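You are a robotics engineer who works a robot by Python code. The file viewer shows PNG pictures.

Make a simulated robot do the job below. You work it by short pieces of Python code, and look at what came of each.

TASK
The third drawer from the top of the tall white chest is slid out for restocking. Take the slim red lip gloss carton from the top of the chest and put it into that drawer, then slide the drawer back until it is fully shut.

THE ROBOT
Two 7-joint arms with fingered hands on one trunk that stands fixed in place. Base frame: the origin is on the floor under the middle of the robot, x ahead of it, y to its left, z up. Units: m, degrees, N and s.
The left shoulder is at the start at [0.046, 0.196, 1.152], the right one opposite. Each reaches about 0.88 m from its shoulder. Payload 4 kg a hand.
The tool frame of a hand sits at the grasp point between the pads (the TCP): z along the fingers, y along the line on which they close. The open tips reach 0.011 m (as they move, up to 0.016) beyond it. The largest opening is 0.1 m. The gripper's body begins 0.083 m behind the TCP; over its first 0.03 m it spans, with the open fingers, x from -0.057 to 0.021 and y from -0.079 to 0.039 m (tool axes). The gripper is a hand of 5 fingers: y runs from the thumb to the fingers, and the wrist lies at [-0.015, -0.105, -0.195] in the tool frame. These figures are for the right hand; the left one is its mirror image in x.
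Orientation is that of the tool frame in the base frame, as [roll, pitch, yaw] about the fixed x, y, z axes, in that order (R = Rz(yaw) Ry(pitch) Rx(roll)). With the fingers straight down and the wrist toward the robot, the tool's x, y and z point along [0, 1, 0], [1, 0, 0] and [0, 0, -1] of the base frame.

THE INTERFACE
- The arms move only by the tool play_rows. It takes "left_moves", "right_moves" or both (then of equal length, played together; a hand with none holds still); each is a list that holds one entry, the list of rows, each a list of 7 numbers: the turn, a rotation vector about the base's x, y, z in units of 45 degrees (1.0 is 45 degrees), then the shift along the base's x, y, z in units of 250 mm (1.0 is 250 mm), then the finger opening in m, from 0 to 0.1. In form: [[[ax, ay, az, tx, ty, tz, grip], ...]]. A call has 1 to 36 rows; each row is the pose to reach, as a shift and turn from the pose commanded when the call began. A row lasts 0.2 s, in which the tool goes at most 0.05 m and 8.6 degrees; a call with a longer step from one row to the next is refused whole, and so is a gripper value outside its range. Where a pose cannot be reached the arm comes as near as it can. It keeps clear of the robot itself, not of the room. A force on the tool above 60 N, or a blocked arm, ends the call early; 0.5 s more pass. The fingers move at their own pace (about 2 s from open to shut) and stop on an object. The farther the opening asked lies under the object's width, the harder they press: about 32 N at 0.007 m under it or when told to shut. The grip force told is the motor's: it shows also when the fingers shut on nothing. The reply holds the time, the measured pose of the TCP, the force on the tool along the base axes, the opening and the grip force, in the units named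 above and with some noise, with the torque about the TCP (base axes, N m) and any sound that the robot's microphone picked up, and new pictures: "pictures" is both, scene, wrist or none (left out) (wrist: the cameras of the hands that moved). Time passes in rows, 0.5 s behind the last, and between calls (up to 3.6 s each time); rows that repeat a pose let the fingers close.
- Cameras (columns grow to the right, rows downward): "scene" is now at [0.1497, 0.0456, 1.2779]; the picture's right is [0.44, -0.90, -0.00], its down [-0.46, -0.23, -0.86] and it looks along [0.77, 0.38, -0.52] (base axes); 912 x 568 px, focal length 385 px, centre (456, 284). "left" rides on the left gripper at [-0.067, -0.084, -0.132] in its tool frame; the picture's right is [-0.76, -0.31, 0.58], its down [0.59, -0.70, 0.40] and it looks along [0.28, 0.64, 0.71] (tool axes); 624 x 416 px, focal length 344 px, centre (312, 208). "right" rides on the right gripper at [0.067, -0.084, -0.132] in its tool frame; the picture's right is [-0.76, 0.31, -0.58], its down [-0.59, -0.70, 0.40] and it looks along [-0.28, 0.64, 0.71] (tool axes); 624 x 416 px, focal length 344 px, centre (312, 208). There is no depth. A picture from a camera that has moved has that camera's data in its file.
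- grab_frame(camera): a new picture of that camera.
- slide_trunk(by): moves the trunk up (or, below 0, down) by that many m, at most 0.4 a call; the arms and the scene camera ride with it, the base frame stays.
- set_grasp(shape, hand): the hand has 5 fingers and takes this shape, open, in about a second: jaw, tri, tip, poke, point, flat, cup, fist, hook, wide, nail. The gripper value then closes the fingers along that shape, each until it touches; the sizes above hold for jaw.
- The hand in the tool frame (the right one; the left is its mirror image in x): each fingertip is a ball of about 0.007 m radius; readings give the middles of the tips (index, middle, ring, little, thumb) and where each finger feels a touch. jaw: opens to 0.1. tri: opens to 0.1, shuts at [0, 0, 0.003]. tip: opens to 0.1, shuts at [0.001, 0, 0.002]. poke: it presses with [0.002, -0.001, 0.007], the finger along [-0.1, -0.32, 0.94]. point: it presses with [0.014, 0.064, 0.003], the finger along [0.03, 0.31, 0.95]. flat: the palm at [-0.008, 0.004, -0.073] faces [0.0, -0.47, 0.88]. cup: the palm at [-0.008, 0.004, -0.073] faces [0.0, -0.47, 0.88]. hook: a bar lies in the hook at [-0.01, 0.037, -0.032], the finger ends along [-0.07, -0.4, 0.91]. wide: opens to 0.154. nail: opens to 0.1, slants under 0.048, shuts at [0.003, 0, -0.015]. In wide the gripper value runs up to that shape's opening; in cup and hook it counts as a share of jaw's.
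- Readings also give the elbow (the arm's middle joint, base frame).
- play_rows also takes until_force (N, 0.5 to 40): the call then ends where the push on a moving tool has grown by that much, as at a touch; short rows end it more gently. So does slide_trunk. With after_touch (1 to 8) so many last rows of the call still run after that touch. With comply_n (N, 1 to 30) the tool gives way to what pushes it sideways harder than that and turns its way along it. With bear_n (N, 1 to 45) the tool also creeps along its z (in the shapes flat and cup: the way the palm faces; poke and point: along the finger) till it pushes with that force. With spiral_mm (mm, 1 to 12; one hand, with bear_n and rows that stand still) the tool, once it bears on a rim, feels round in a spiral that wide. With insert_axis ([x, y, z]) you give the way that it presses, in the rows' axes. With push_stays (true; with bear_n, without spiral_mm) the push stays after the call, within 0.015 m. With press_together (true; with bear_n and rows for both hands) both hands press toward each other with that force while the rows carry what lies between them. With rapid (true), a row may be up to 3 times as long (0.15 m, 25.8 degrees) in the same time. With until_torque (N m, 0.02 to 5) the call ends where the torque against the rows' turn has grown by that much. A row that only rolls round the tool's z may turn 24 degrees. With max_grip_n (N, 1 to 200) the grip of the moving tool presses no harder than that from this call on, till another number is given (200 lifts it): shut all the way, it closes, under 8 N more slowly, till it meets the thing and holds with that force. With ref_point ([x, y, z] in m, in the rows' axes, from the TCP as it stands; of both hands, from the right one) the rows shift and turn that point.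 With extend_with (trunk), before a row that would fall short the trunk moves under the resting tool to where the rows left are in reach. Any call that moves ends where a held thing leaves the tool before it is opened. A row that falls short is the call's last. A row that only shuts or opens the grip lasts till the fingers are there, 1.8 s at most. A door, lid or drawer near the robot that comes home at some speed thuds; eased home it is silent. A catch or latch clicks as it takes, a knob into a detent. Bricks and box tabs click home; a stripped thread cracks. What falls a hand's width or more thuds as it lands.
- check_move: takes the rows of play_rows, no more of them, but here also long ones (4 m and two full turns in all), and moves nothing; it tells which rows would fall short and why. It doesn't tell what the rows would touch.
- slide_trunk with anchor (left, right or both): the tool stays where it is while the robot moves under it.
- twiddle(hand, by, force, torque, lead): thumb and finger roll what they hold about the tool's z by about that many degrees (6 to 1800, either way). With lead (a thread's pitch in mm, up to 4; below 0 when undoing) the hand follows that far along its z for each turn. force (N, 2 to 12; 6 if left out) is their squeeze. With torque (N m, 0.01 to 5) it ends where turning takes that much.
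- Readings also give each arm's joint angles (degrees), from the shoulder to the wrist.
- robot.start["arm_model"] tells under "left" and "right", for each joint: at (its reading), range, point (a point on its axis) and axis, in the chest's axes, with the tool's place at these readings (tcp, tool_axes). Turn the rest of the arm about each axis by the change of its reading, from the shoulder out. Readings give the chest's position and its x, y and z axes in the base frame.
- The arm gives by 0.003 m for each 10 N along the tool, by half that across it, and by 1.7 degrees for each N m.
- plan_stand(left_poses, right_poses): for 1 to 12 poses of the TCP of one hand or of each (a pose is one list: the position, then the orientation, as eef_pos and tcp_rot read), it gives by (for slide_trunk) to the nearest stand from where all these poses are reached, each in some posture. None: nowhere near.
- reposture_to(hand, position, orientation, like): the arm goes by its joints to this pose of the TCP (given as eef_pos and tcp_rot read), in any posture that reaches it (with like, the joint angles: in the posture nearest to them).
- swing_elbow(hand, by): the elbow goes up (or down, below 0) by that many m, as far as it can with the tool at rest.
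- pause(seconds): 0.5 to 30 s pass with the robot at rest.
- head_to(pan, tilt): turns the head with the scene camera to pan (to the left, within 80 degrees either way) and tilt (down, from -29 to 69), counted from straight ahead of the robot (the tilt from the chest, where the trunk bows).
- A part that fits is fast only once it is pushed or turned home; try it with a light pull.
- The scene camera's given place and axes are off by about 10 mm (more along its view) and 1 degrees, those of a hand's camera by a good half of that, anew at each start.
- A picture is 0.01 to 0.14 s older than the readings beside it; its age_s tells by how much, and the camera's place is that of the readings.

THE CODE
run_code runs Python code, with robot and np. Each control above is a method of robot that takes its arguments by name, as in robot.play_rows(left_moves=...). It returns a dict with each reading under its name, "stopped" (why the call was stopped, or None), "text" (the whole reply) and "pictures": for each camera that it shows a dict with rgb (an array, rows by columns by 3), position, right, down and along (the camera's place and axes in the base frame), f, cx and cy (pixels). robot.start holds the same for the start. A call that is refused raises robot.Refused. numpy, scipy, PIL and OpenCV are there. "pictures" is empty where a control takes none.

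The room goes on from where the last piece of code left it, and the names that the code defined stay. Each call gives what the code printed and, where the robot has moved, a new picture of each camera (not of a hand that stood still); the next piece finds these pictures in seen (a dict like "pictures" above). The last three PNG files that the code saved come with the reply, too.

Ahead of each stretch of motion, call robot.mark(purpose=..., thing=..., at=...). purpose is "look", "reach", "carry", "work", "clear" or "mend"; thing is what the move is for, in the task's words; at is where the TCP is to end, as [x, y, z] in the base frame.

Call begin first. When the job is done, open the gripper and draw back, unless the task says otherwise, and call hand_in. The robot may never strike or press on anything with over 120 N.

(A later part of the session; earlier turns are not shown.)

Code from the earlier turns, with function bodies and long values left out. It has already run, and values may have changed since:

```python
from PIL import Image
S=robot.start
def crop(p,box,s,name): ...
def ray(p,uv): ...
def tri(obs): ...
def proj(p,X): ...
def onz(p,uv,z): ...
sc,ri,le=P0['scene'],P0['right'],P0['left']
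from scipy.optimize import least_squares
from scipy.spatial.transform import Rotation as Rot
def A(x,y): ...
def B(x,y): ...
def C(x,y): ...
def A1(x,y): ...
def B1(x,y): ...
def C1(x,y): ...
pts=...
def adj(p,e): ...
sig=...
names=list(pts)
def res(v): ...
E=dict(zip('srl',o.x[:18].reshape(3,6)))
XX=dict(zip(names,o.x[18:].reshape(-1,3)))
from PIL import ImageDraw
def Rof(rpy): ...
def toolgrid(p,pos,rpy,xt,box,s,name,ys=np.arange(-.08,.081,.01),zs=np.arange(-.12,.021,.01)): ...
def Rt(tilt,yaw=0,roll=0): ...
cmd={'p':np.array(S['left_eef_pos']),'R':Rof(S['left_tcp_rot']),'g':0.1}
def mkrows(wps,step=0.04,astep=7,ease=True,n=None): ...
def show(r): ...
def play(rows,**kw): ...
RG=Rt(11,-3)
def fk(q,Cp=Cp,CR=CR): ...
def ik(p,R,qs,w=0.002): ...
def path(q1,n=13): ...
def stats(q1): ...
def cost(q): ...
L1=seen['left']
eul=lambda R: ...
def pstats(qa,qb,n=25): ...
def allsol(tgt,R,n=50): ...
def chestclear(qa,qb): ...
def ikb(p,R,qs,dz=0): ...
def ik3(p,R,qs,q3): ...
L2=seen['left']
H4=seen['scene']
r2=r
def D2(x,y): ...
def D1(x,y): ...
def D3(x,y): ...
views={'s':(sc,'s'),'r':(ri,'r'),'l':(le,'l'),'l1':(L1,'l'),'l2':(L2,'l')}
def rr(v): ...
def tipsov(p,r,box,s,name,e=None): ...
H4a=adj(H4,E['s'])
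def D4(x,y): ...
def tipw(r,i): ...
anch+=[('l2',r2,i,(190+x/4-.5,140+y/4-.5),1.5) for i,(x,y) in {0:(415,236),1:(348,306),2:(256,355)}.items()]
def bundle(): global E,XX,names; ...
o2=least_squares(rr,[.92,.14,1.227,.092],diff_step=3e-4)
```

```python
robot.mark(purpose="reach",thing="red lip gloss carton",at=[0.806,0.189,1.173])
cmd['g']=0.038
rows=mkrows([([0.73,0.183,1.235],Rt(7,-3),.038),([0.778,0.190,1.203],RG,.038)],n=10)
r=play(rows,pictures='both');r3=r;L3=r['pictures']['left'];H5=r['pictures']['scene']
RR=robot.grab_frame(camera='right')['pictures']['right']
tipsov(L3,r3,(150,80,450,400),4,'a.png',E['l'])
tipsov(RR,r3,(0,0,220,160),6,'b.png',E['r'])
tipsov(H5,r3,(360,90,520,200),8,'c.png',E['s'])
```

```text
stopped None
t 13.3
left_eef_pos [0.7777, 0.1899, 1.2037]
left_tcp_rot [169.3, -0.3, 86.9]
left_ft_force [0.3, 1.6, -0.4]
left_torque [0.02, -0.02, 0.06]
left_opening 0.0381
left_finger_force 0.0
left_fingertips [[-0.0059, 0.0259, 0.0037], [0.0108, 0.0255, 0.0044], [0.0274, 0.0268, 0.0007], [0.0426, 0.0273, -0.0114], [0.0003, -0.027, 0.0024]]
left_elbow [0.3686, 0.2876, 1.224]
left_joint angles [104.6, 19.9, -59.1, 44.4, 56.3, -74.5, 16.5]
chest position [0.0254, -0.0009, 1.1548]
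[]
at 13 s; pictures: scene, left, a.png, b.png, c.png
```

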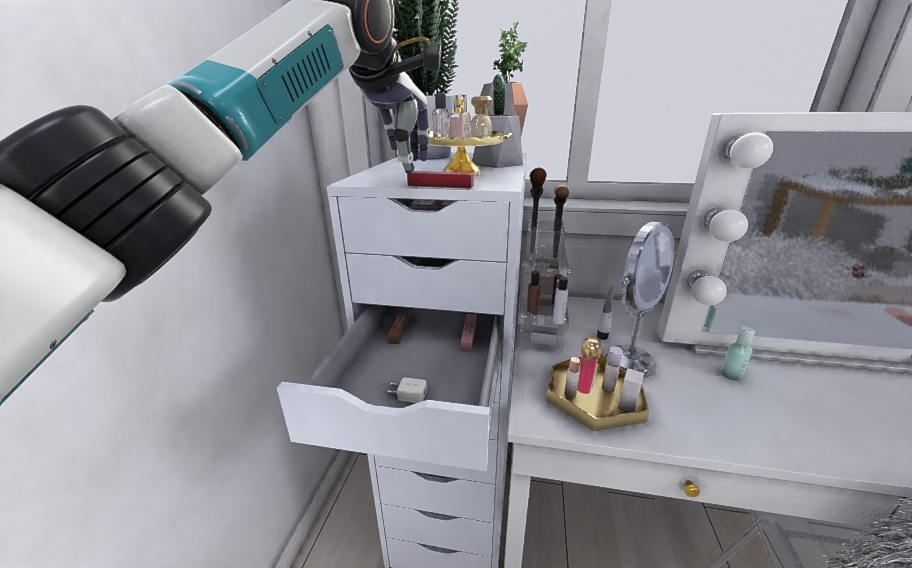

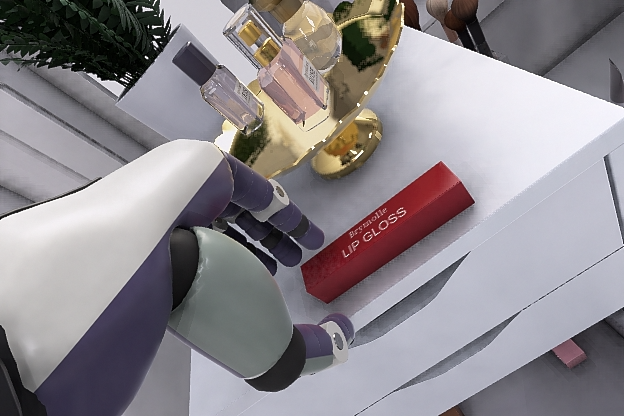

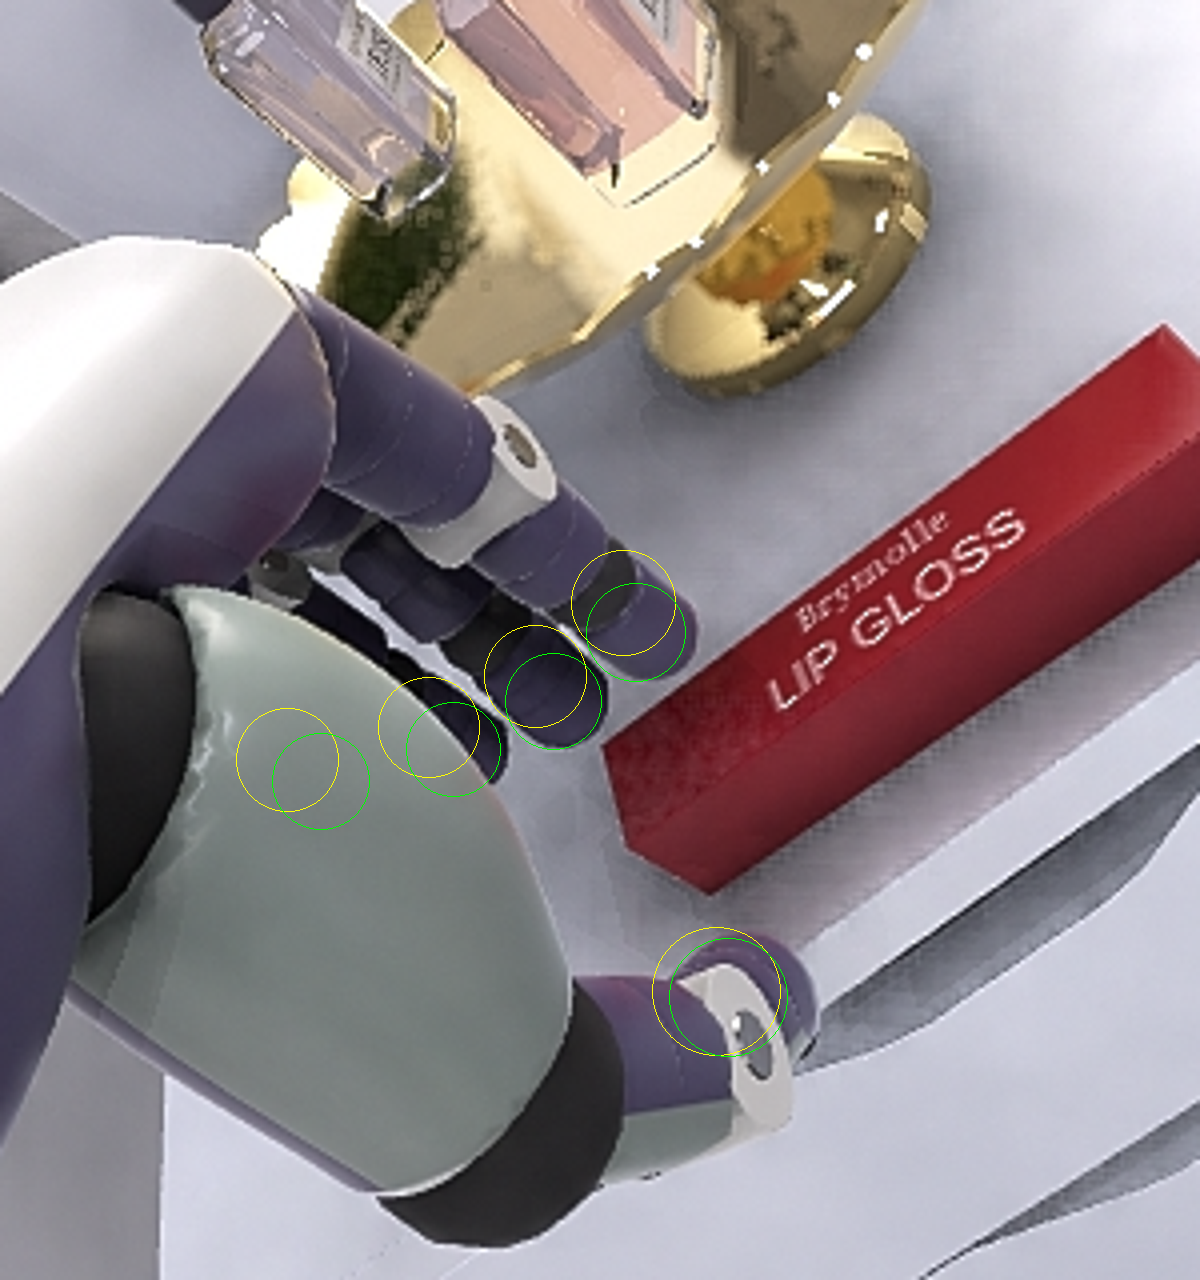

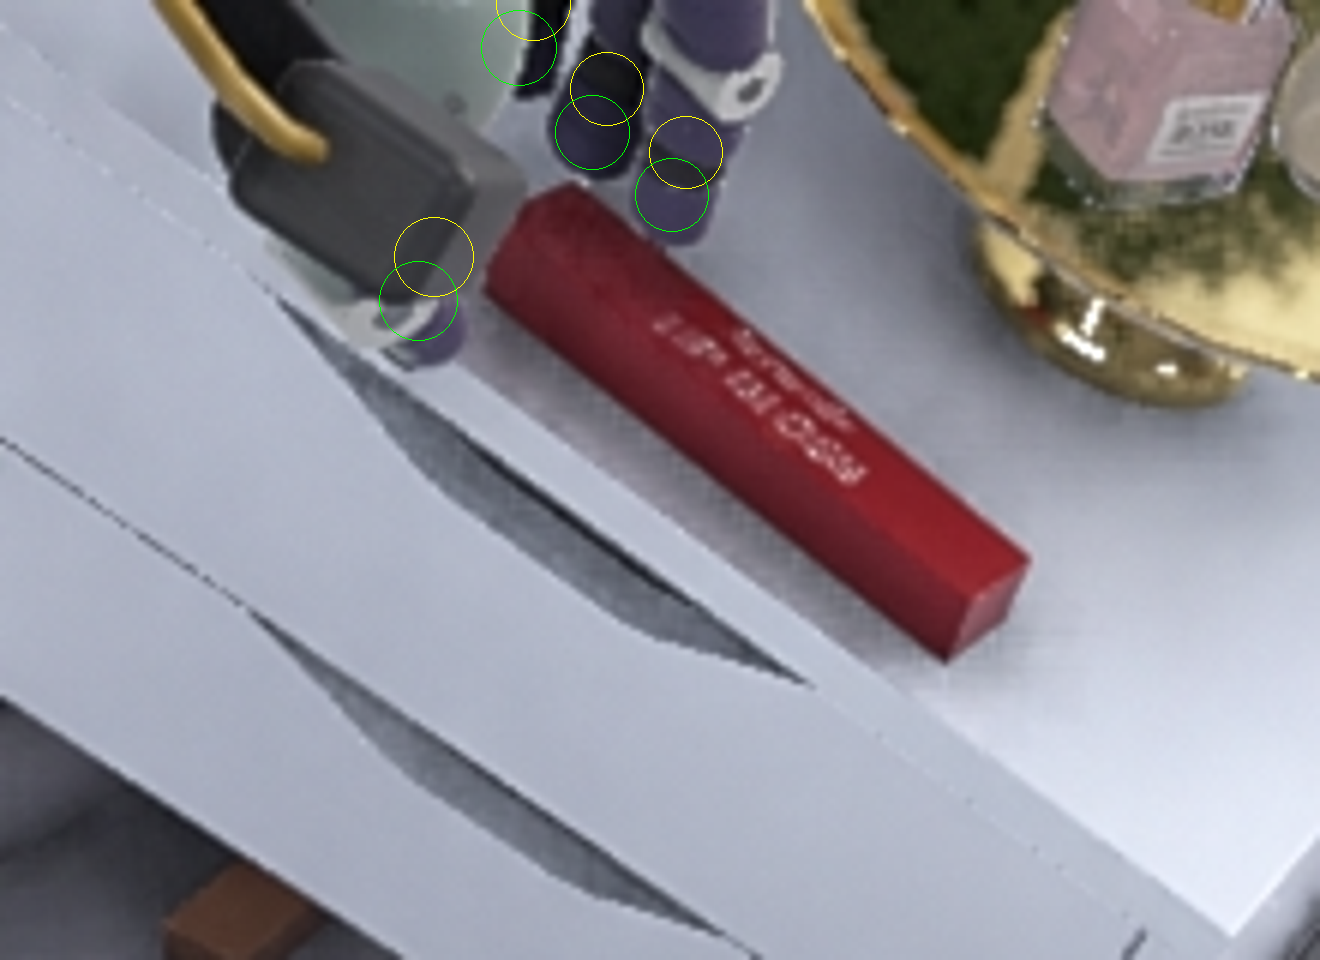

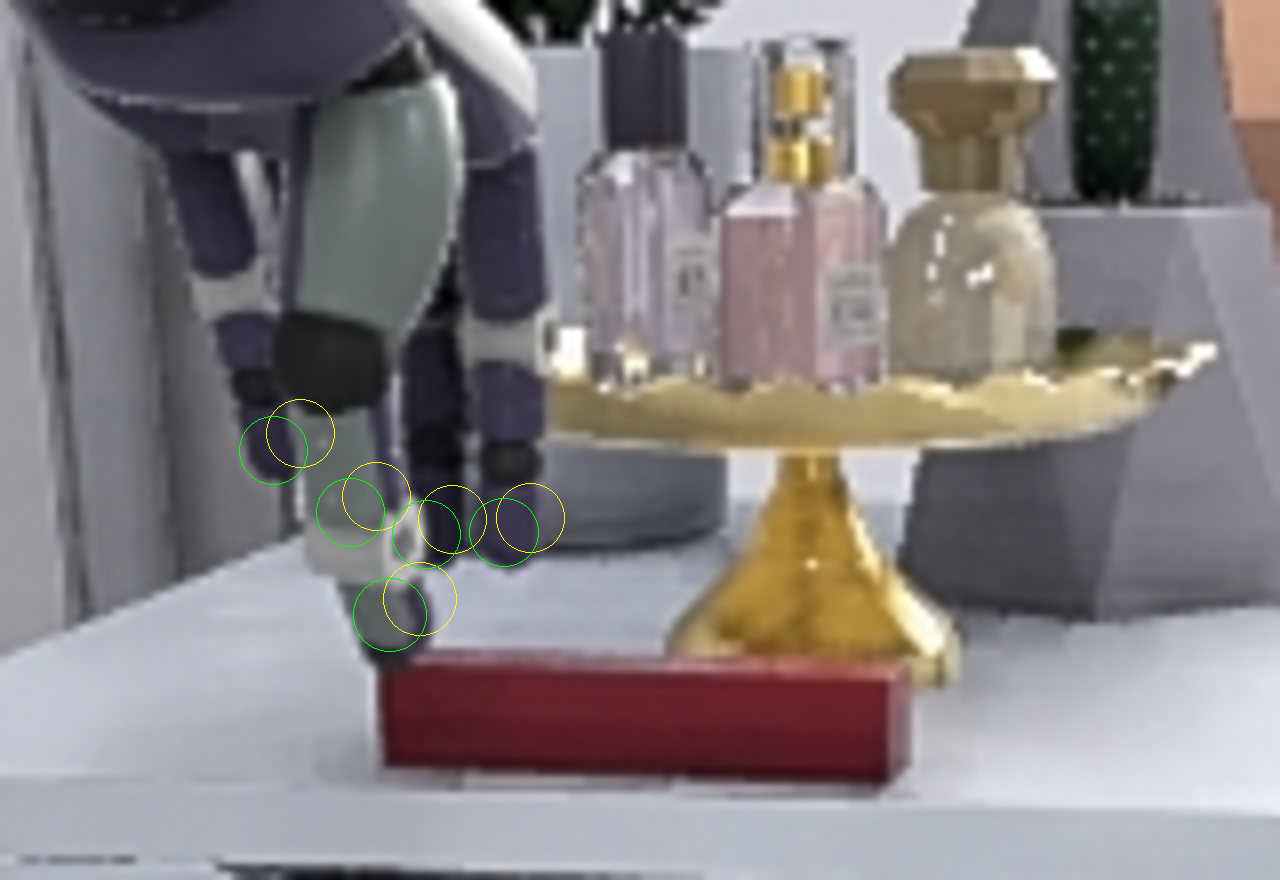

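```python
L3a,RRa,H5a=adj(L3,E['l']),adj(RR,E['r']),adj(H5,E['s'])
pip,err=tri([(L3a,np.array((150+516/4-.5,80+443/4-.5))),(RRa,np.array((751/6-.5,90/6-.5))),(H5a,np.array((360+552/8-.5,90+335/8-.5)))])
R3=Rof(r3['left_tcp_rot']);p3=np.array(r3['left_eef_pos'])
pipt=R3.T@(pip-p3);print(pip,err,'tool',np.round(pipt,4))
print({n:np.round((np.array(proj(L3a,XX[n]))+.5-[150,80])*4).tolist() for n in ['cBFL','cTFL','cTBL','cTBR']},'obs cBFL 710,894 cTFL 626,848 cTBL 603,746 cTBR 1165,323')
print('rim',[np.round(np.linalg.norm(onz(L3a,(150+x/4-.5,80+y/4-.5),1.2305)[:2]-[.9231,.1402]),4) for x,y in [(480,393),(560,358),(650,290),(770,175),(860,75)]])
def gap(p,R,ty=.0259):
    chain=np.array([[-.006,ty,.0037],[pipt[0]+.009,pipt[1]+(ty-.0259)*.55,pipt[2]],[-.012,.03,-.078]]);rad=[.008,.010,.012]
    m=9
    for i in range(2):
        for t in np.linspace(0,1,30):
            X=p+R@(chain[i]*(1-t)+chain[i+1]*t);rd=rad[i]*(1-t)+rad[i+1]*t
            rho=np.linalg.norm(X[:2]-[.9231,.1402])
            for a,z in [(.094,1.231),(.088,1.225),(.075,1.219)]: m=min(m,np.hypot(rho-a,X[2]-z)-rd)
    return round(m,4)
for tl in [11,13]:
  for p in [[.80,.19,1.192],[.803,.19,1.185],[.805,.19,1.173],[.807,.19,1.173]]:
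    R=Rt(tl,-3);T=np.array(p)+np.array(r3['left_fingertips'])@R.T
    print(tl,p,gap(np.array(p),R),gap(np.array(p),R,.017),'idx',np.round(T[0],4),'mid',np.round(T[1],4),'thumb',np.round(T[4],4))
```

```text
[0.799  0.17   1.2433] [[0.9, 1.0], [0.5, -0.2], [-0.2, -0.3]] tool [-0.0185  0.0293 -0.0349]
{'cBFL': [704.0, 889.0], 'cTFL': [623.0, 843.0], 'cTBL': [599.0, 745.0], 'cTBR': [1161.0, 326.0]} obs cBFL 710,894 cTFL 626,848 cTBL 603,746 cTBR 1165,323
rim [np.float64(0.093), np.float64(0.0957), np.float64(0.0954), np.float64(0.0945), np.float64(0.095)]
11 [0.8, 0.19, 1.192] 0.0048 0.0094 idx [0.8258 0.1827 1.1933] mid [0.8264 0.1994 1.1925] thumb [0.774  0.1917 1.1845]
11 [0.803, 0.19, 1.185] 0.0026 0.0065 idx [0.8288 0.1827 1.1863] mid [0.8294 0.1994 1.1855] thumb [0.777  0.1917 1.1775]
11 [0.805, 0.19, 1.173] 0.002 0.0046 idx [0.8308 0.1827 1.1743] mid [0.8314 0.1994 1.1735] thumb [0.779  0.1917 1.1655]
11 [0.807, 0.19, 1.173] 0.0001 0.0028 idx [0.8328 0.1827 1.1743] mid [0.8334 0.1994 1.1735] thumb [0.781  0.1917 1.1655]
13 [0.8, 0.19, 1.192] 0.006 0.0107 idx [0.8257 0.1827 1.1942] mid [0.8264 0.1994 1.1934] thumb [0.7743 0.1916 1.1836]
13 [0.803, 0.19, 1.185] 0.0039 0.008 idx [0.8287 0.1827 1.1872] mid [0.8294 0.1994 1.1864] thumb [0.7773 0.1916 1.1766]
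13 [0.805, 0.19, 1.173] 0.0037 0.0065 idx [0.8307 0.1827 1.1752] mid [0.8314 0.1994 1.1744] thumb [0.7793 0.1916 1.1646]
13 [0.807, 0.19, 1.173] 0.0019 0.0047 idx [0.8327 0.1827 1.1752] mid [0.8334 0.1994 1.1744] thumb [0.7813 0.1916 1.1646]
at 13 s; pictures: none, as the robot has not moved
```

```python
RG=Rt(13,-3,-8)
print(np.round(RG,3))
for p,w in [([.790,.192,1.193],.048),([.797,.192,1.183],.048),([.799,.192,1.1745],.048),([.803,.192,1.1745],.032),([.805,.192,1.1745],.02)]:
    ft=np.array(r3['left_fingertips']);ft[:4,1]+=(w-.038)/2;ft[4,1]-=(w-.038)/2
    T=np.array(p)+ft@RG.T
    print(p,w,gap(np.array(p),RG,ft[0,1]),np.round(T,4).tolist())
```

```text
[[ 0.052  0.975  0.218]
 [ 0.989 -0.02  -0.147]
 [-0.139  0.223 -0.965]]
[0.79, 0.192, 1.193] 0.048 0.0146 [[0.8206, 0.185, 1.1971], [0.8212, 0.2014, 1.194], [0.8226, 0.2184, 1.1956], [0.8212, 0.2352, 1.2053], [0.7593, 0.1926, 1.1835]]
[0.797, 0.192, 1.183] 0.048 0.0099 [[0.8276, 0.185, 1.1871], [0.8282, 0.2014, 1.184], [0.8296, 0.2184, 1.1856], [0.8282, 0.2352, 1.1953], [0.7663, 0.1926, 1.1735]]
[0.799, 0.192, 1.1745] 0.048 0.0102 [[0.8296, 0.185, 1.1786], [0.8302, 0.2014, 1.1755], [0.8316, 0.2184, 1.1771], [0.8302, 0.2352, 1.1868], [0.7683, 0.1926, 1.165]]
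[0.803, 0.192, 1.1745] 0.032 0.0096 [[0.8258, 0.1852, 1.1769], [0.8264, 0.2016, 1.1738], [0.8278, 0.2185, 1.1753], [0.8264, 0.2353, 1.185], [0.7801, 0.1924, 1.1668]]
[0.805, 0.192, 1.1745] 0.02 0.0099 [[0.822, 0.1853, 1.1755], [0.8226, 0.2017, 1.1724], [0.8239, 0.2186, 1.174], [0.8226, 0.2354, 1.1836], [0.788, 0.1923, 1.1681]]
at 13 s; pictures: none, as the robot has not moved
```

```python
robot.mark(purpose="reach",thing="red lip gloss carton",at=[0.799,0.192,1.174])
cmd['g']=0.048
rows=mkrows([([.789,.192,1.194],Rt(12.5,-3,-6.5),.048),([.797,.192,1.183],RG,.048),([.799,.192,1.174],RG,.048)],n=9)
r=play(rows,until_force=4,pictures='both');r4=r;L4=r['pictures']['left'];H6=r['pictures']['scene']
RR=robot.grab_frame(camera='right')['pictures']['right']
crop(L4,(150,80,450,400),4,'a.png')
crop(RR,(0,0,220,160),6,'b.png')
crop(H6,(360,100,520,210),8,'c.png')
```

```text
stopped None
t 15.8
left_eef_pos [0.8004, 0.1925, 1.1746]
left_tcp_rot [167.3, 8.0, 86.9]
left_ft_force [0.4, -0.1, -0.5]
left_torque [-0.02, 0.01, 0.01]
left_opening 0.047
left_finger_force 0.0
left_fingertips [[-0.0057, 0.0308, 0.0049], [0.0114, 0.0313, 0.004], [0.0269, 0.031, 0.0008], [0.0434, 0.0335, -0.0117], [0.0005, -0.0325, 0.0024]]
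left_elbow [0.3704, 0.2896, 1.2]
left_joint angles [100.4, 20.3, -55.2, 41.5, 58.5, -67.6, 16.8]
chest position [0.0255, -0.0007, 1.1548]
[]
at 16 s; pictures: scene, left, a.png, b.png, c.png
```

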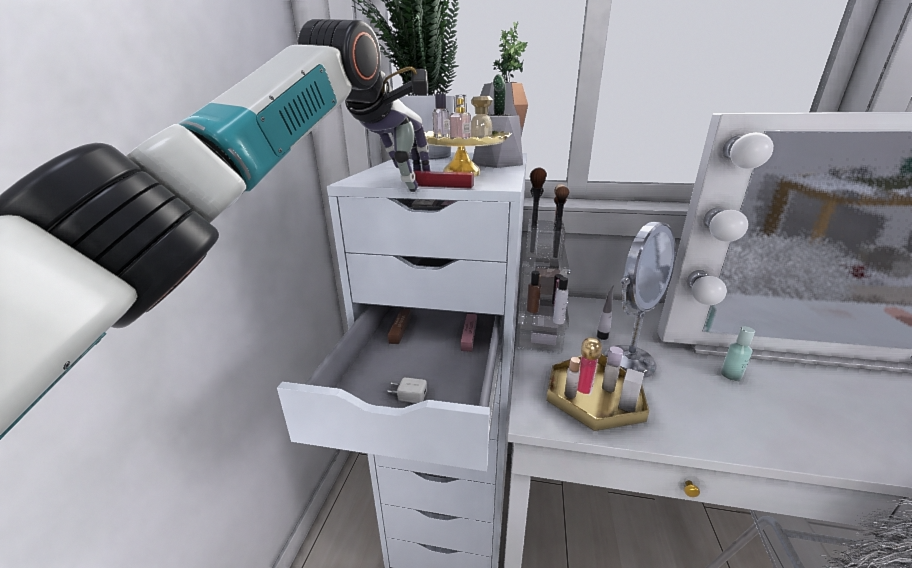

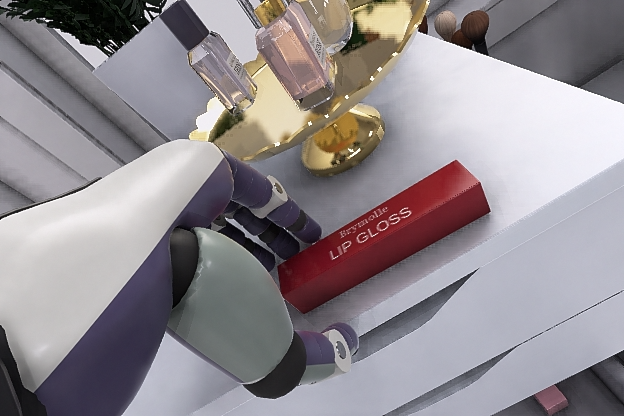

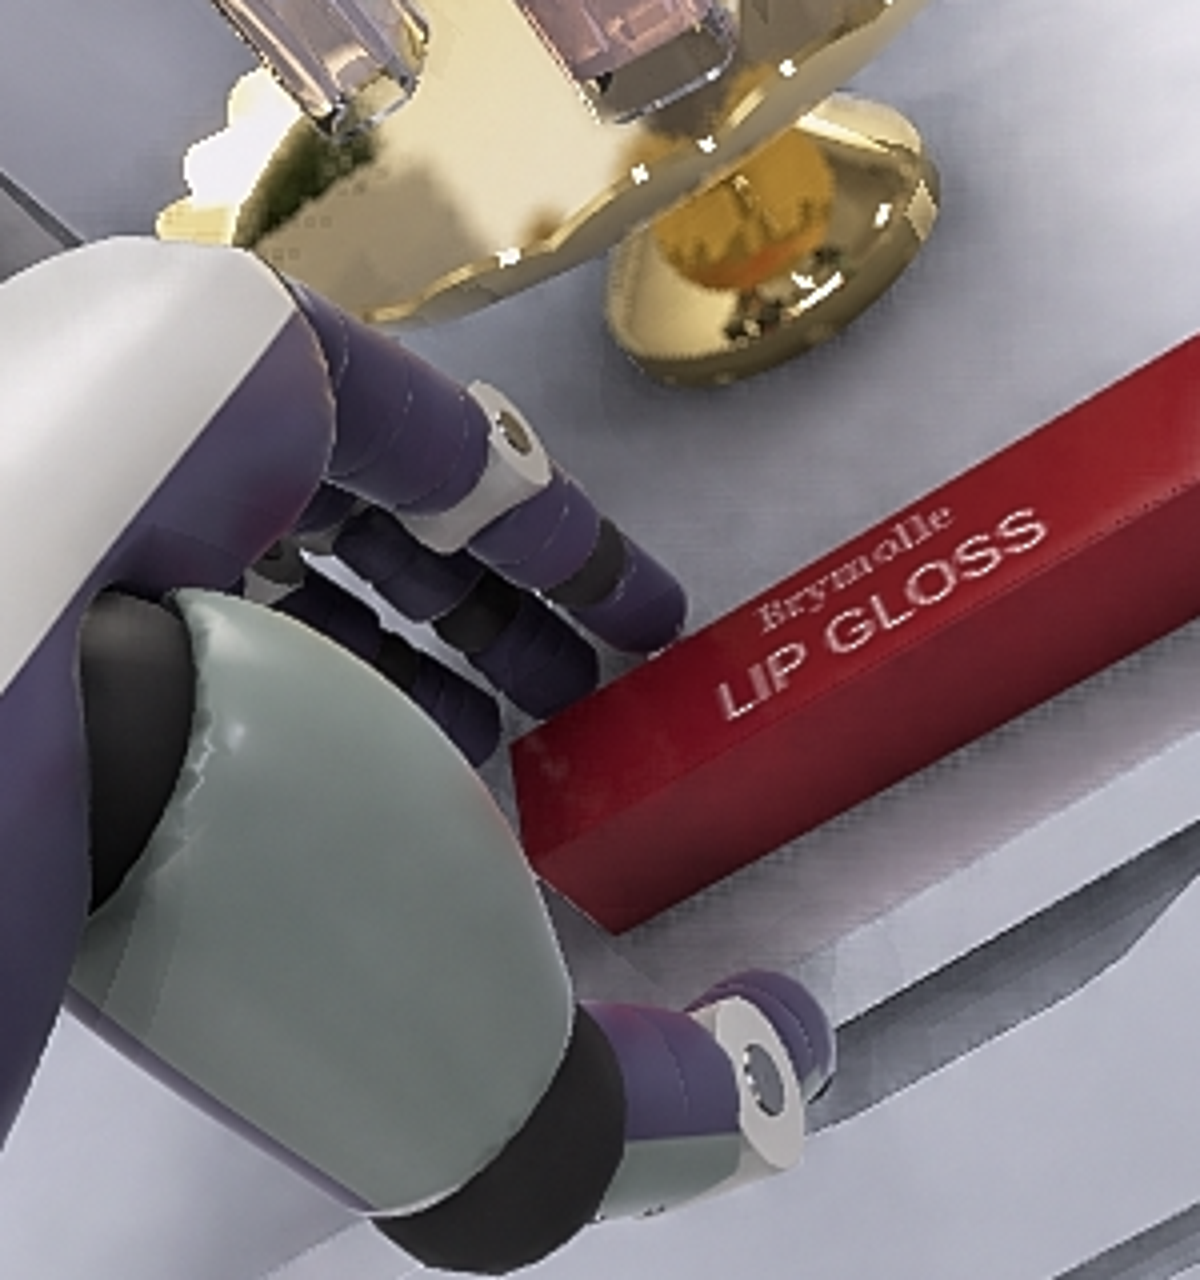

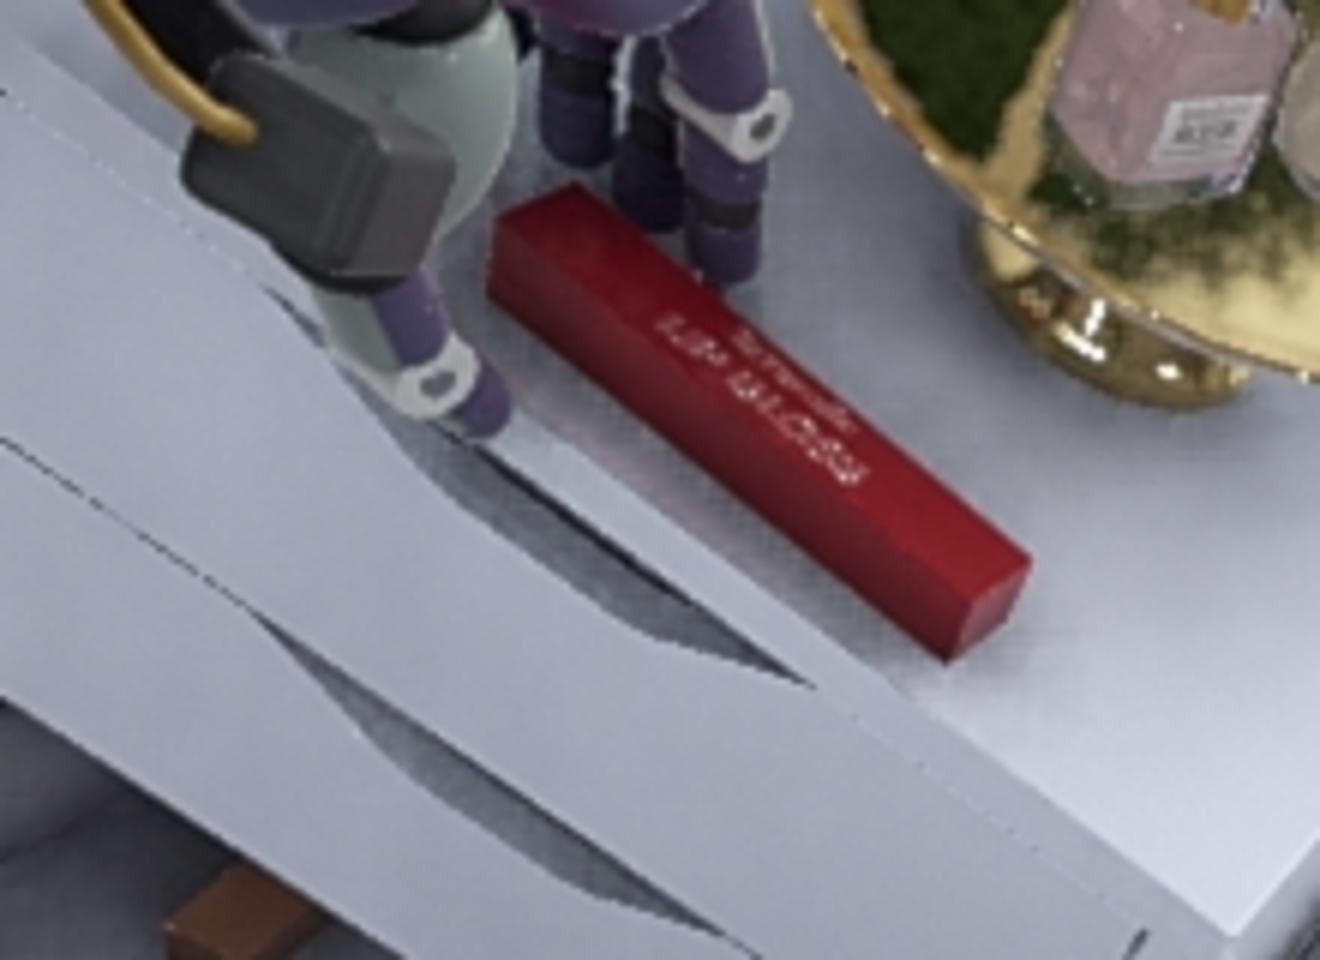

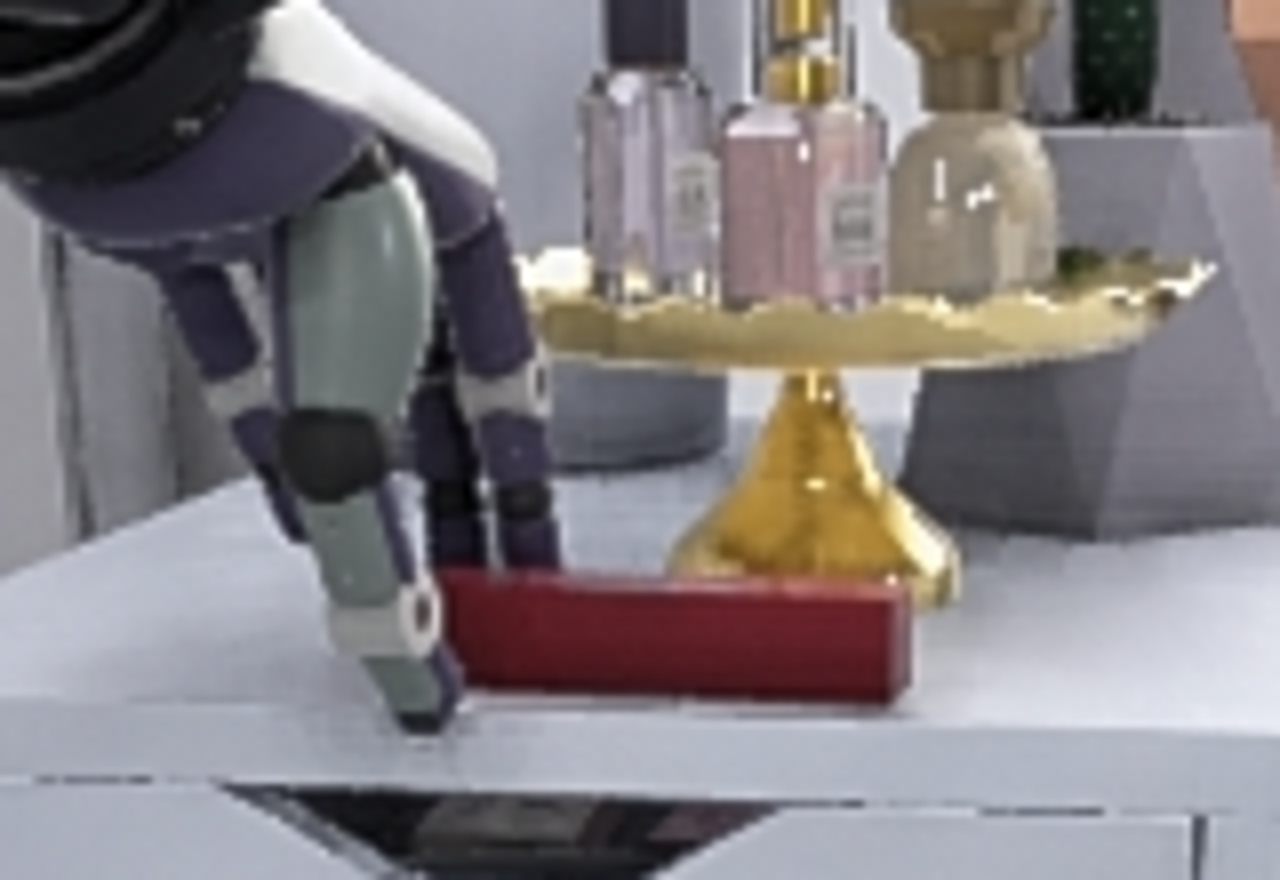

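```python
robot.mark(purpose="reach",thing="red lip gloss carton",at=[0.805,0.191,1.1745])
def rowto(p,R,g): return np.r_[Rot.from_matrix(R@cmd['R'].T).as_rotvec(degrees=True)/45,(np.array(p)-cmd['p'])/.25,g].tolist()
RG=Rt(11,-3,-8)
rows=[rowto([.800,.192,1.1750],Rt(12.5,-3,-8),.040),rowto([.802,.1915,1.1750],Rt(12,-3,-8),.032),rowto([.804,.191,1.1745],Rt(11.3,-3,-8),.025),rowto([.8045,.191,1.174],RG,.018),rowto([.8045,.191,1.174],RG,0.0)]
r=play(rows,max_grip_n=10,pictures='both');r5=r;L5=r['pictures']['left'];H7=r['pictures']['scene']
print(r['text'])
RR=robot.grab_frame(camera='right')['pictures']['right']
crop(L5,(200,100,520,380),4,'a.png')
crop(RR,(0,0,220,160),6,'b.png')
crop(H7,(360,100,520,210),8,'c.png')
```

```text
stopped None
t 17.5
left_eef_pos [0.802, 0.1927, 1.1728]
left_tcp_rot [169.1, 8.1, 87.3]
left_ft_force [-6.9, 0.0, -0.4]
left_torque [-0.01, 0.11, 0.05]
left_opening 0.0239
left_finger_force 10.6
left_fingertips [[-0.0049, 0.0124, 0.0022], [0.0113, 0.0151, 0.0027], [0.0266, 0.0134, 0.0005], [0.0432, 0.0147, -0.0117], [-0.0006, -0.0242, 0.0033]]
left_elbow [0.3734, 0.277, 1.2128]
left_joint angles [102.1, 17.5, -54.9, 34.9, 59.4, -68.0, 13.7]
chest position [0.0239, 0.0006, 1.1547]
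['left_touch: [[-0.0063, 0.0056, 0.0017], -, -, -, [0.0046, -0.0241, 0.0107]]']
t: 17.5
left_eef_pos: [0.802, 0.1927, 1.1728]
left_tcp_rot: [169.1, 8.1, 87.3]
left_ft_force: [-6.9, 0.0, -0.4]
left_torque: [-0.01, 0.11, 0.05]
left_opening: 0.0239
left_finger_force: 10.6
left_shape: jaw
left_fingertips: [[-0.0049, 0.0124, 0.0022], [0.0113, 0.0151, 0.0027], [0.0266, 0.0134, 0.0005], [0.0432, 0.0147, -0.0117], [-0.0006, -0.0242, 0.0033]]
left_touch: [[-0.0063, 0.0056, 0.0017], -, -, -, [0.0046, -0.0241, 0.0107]]
left_joint angles: [102.1, 17.5, -54.9, 34.9, 59.4, -68.0, 13.7]
left_elbow: [0.3734, 0.277, 1.2128]
right_eef_pos: [0.5559, -0.0679, 1.4049]
right_tcp_rot: [-180.0, 0.0, 90.1]
right_ft_force: [0.3, 0.6, -0.2]
right_torque: [0.03, 0.01, 0.0]
right_opening: 0.1
right_finger_force: 0.1
right_shape: jaw
right_fingertips: [[0.0062, 0.0554, -0.0004], [-0.0112, 0.0571, 0.0037], [-0.0278, 0.0573, 0.0005], [-0.043, 0.053, -0.021], [0.0002, -0.0571, 0.0026]]
right_joint angles: [133.4, 14.2, -69.3, 55.1, -101.2, 108.1, -140.7]
right_elbow: [0.3023, -0.2524, 1.3733]
left joints allow a turn about the tool's z of: [20.0, -40.0]
trunk travel left (down, up): [-0.35, 0.397]
chest position: [0.0239, 0.0006, 1.1547]
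chest axes: [[0.9964, 0.0001, -0.0843], [-0.0001, 1.0, 0.0], [0.0843, 0.0001, 0.9964]]
head pan, tilt: [10.1, 25.9]
at 18 s; pictures: scene, left, a.png, b.png, c.png
```

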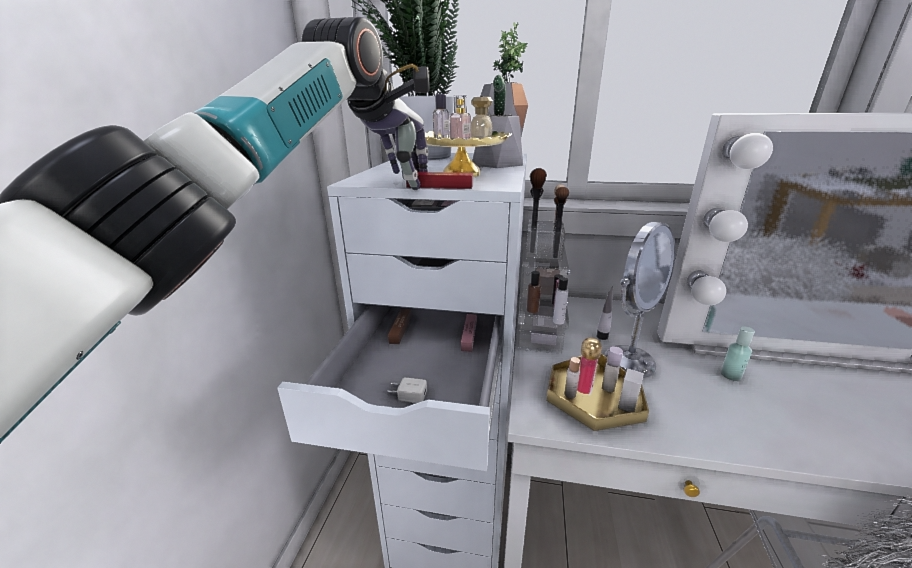

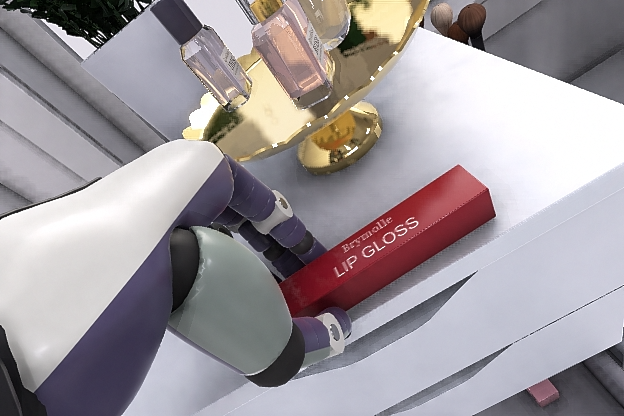

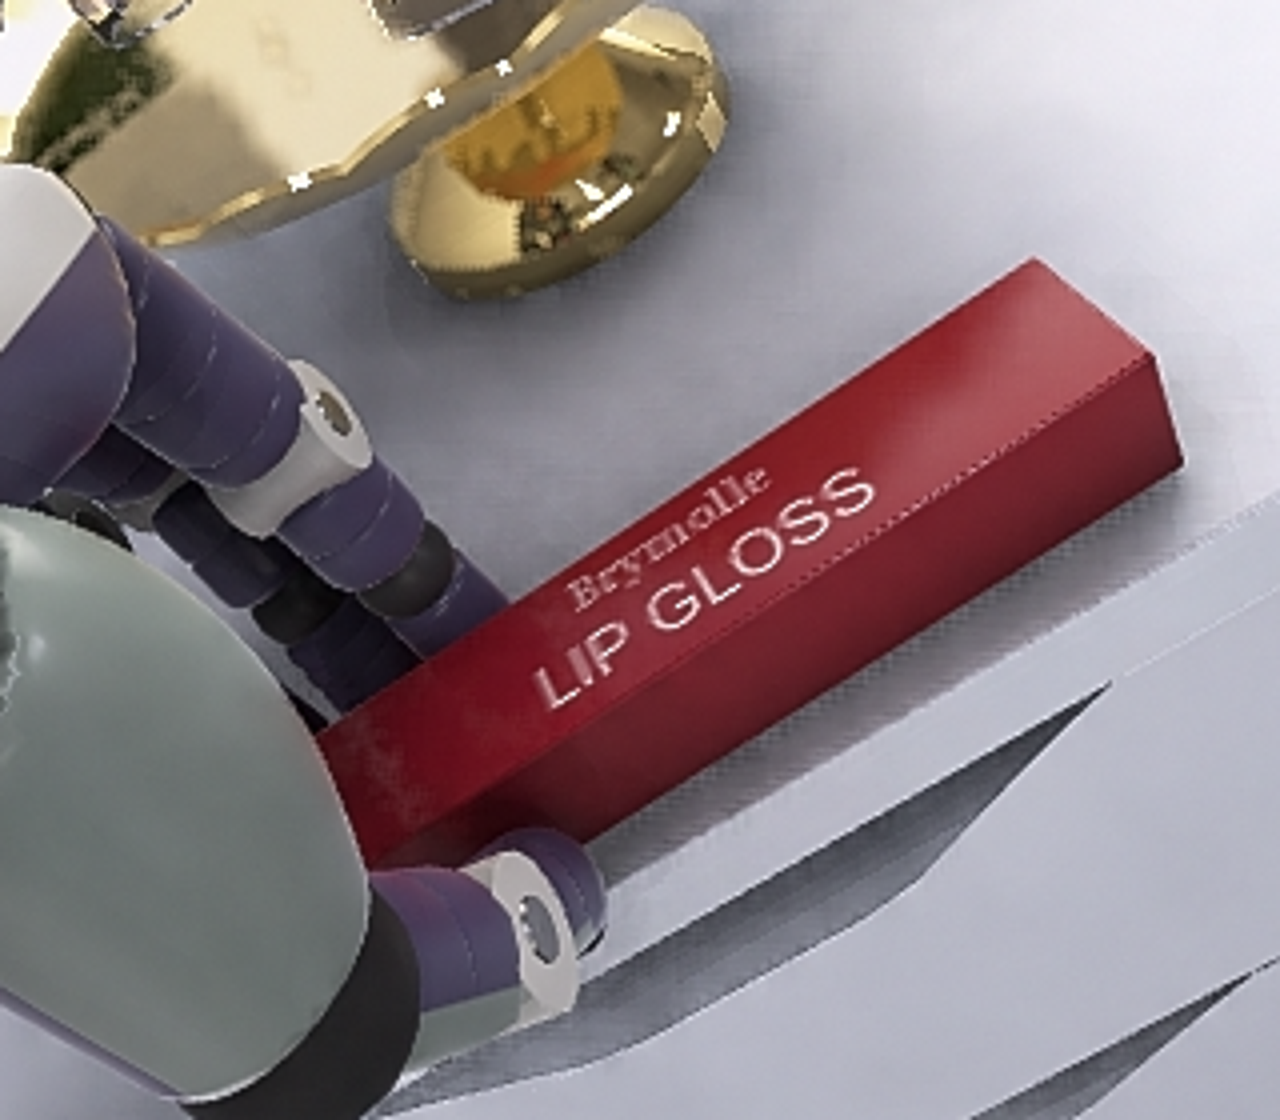

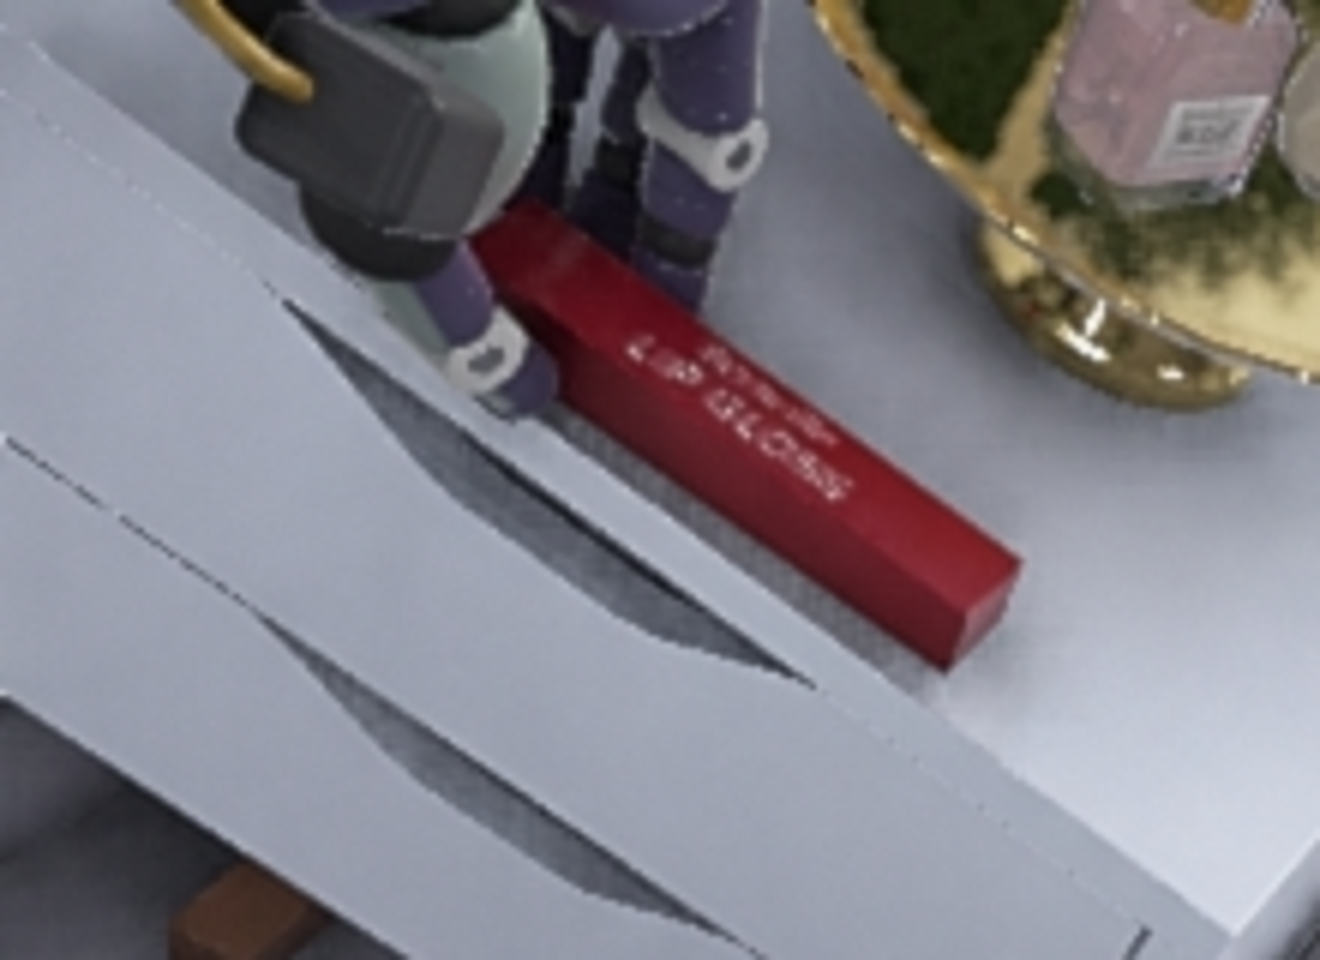

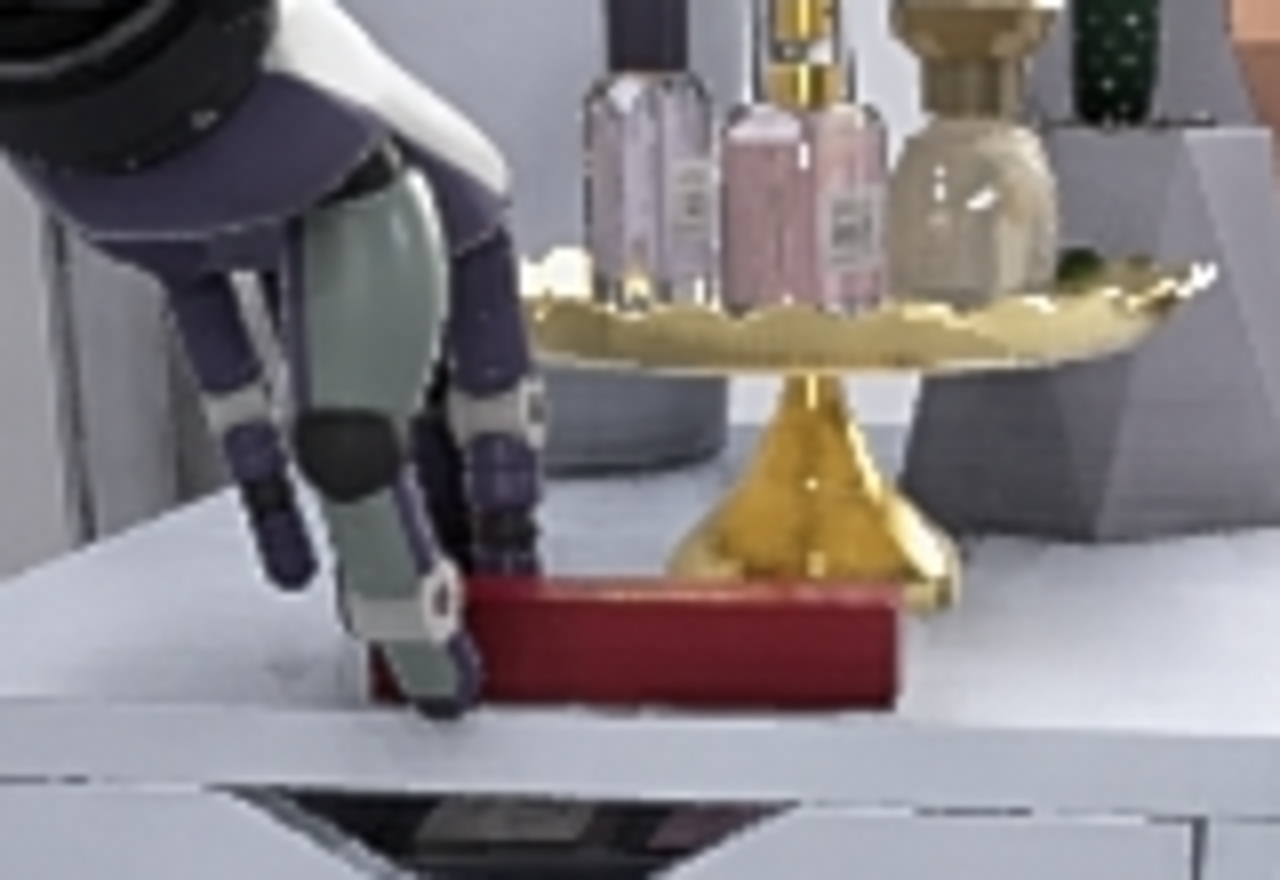

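```python
robot.mark(purpose="mend",thing="red lip gloss carton",at=[0.800,0.191,1.175])
RG=Rt(7,-3,-8)
print(gap(np.array([.800,.191,1.175]),RG,.017))
rows=[rowto([.802,.191,1.1745],Rt(9,-3,-8),0),rowto([.800,.191,1.175],RG,0),rowto([.800,.191,1.175],RG,0)]
r=play(rows,max_grip_n=10,pictures='both');r5=r;L5=r['pictures']['left'];H7=r['pictures']['scene']
RR=robot.grab_frame(camera='right')['pictures']['right']
crop(L5,(200,100,520,380),4,'a.png')
crop(RR,(0,0,220,160),6,'b.png')
crop(H7,(360,100,520,210),8,'c.png')
```

```text
0.0086
stopped None
t 18.6
left_eef_pos [0.7987, 0.1932, 1.1748]
left_tcp_rot [172.8, 8.1, 86.7]
left_ft_force [0.4, 0.9, -0.5]
left_torque [0.0, 0.0, -0.04]
left_opening 0.0179
left_finger_force 9.8
left_fingertips [[-0.0065, 0.0121, 0.0035], [0.011, 0.0136, 0.0032], [0.0269, 0.0101, 0.0017], [0.043, 0.0126, -0.0124], [-0.0006, -0.0184, 0.003]]
left_elbow [0.378, 0.2482, 1.2383]
left_joint angles [106.0, 12.6, -54.1, 22.6, 61.3, -69.4, 6.6]
chest position [0.0252, -0.0002, 1.1561]
['left_touch: [[-0.0067, 0.0098, 0.0027], [0.0112, 0.0092, 0.0017], -, -, [0.0008, -0.0128, 0.003]]']
at 19 s; pictures: scene, left, a.png, b.png, c.png
```

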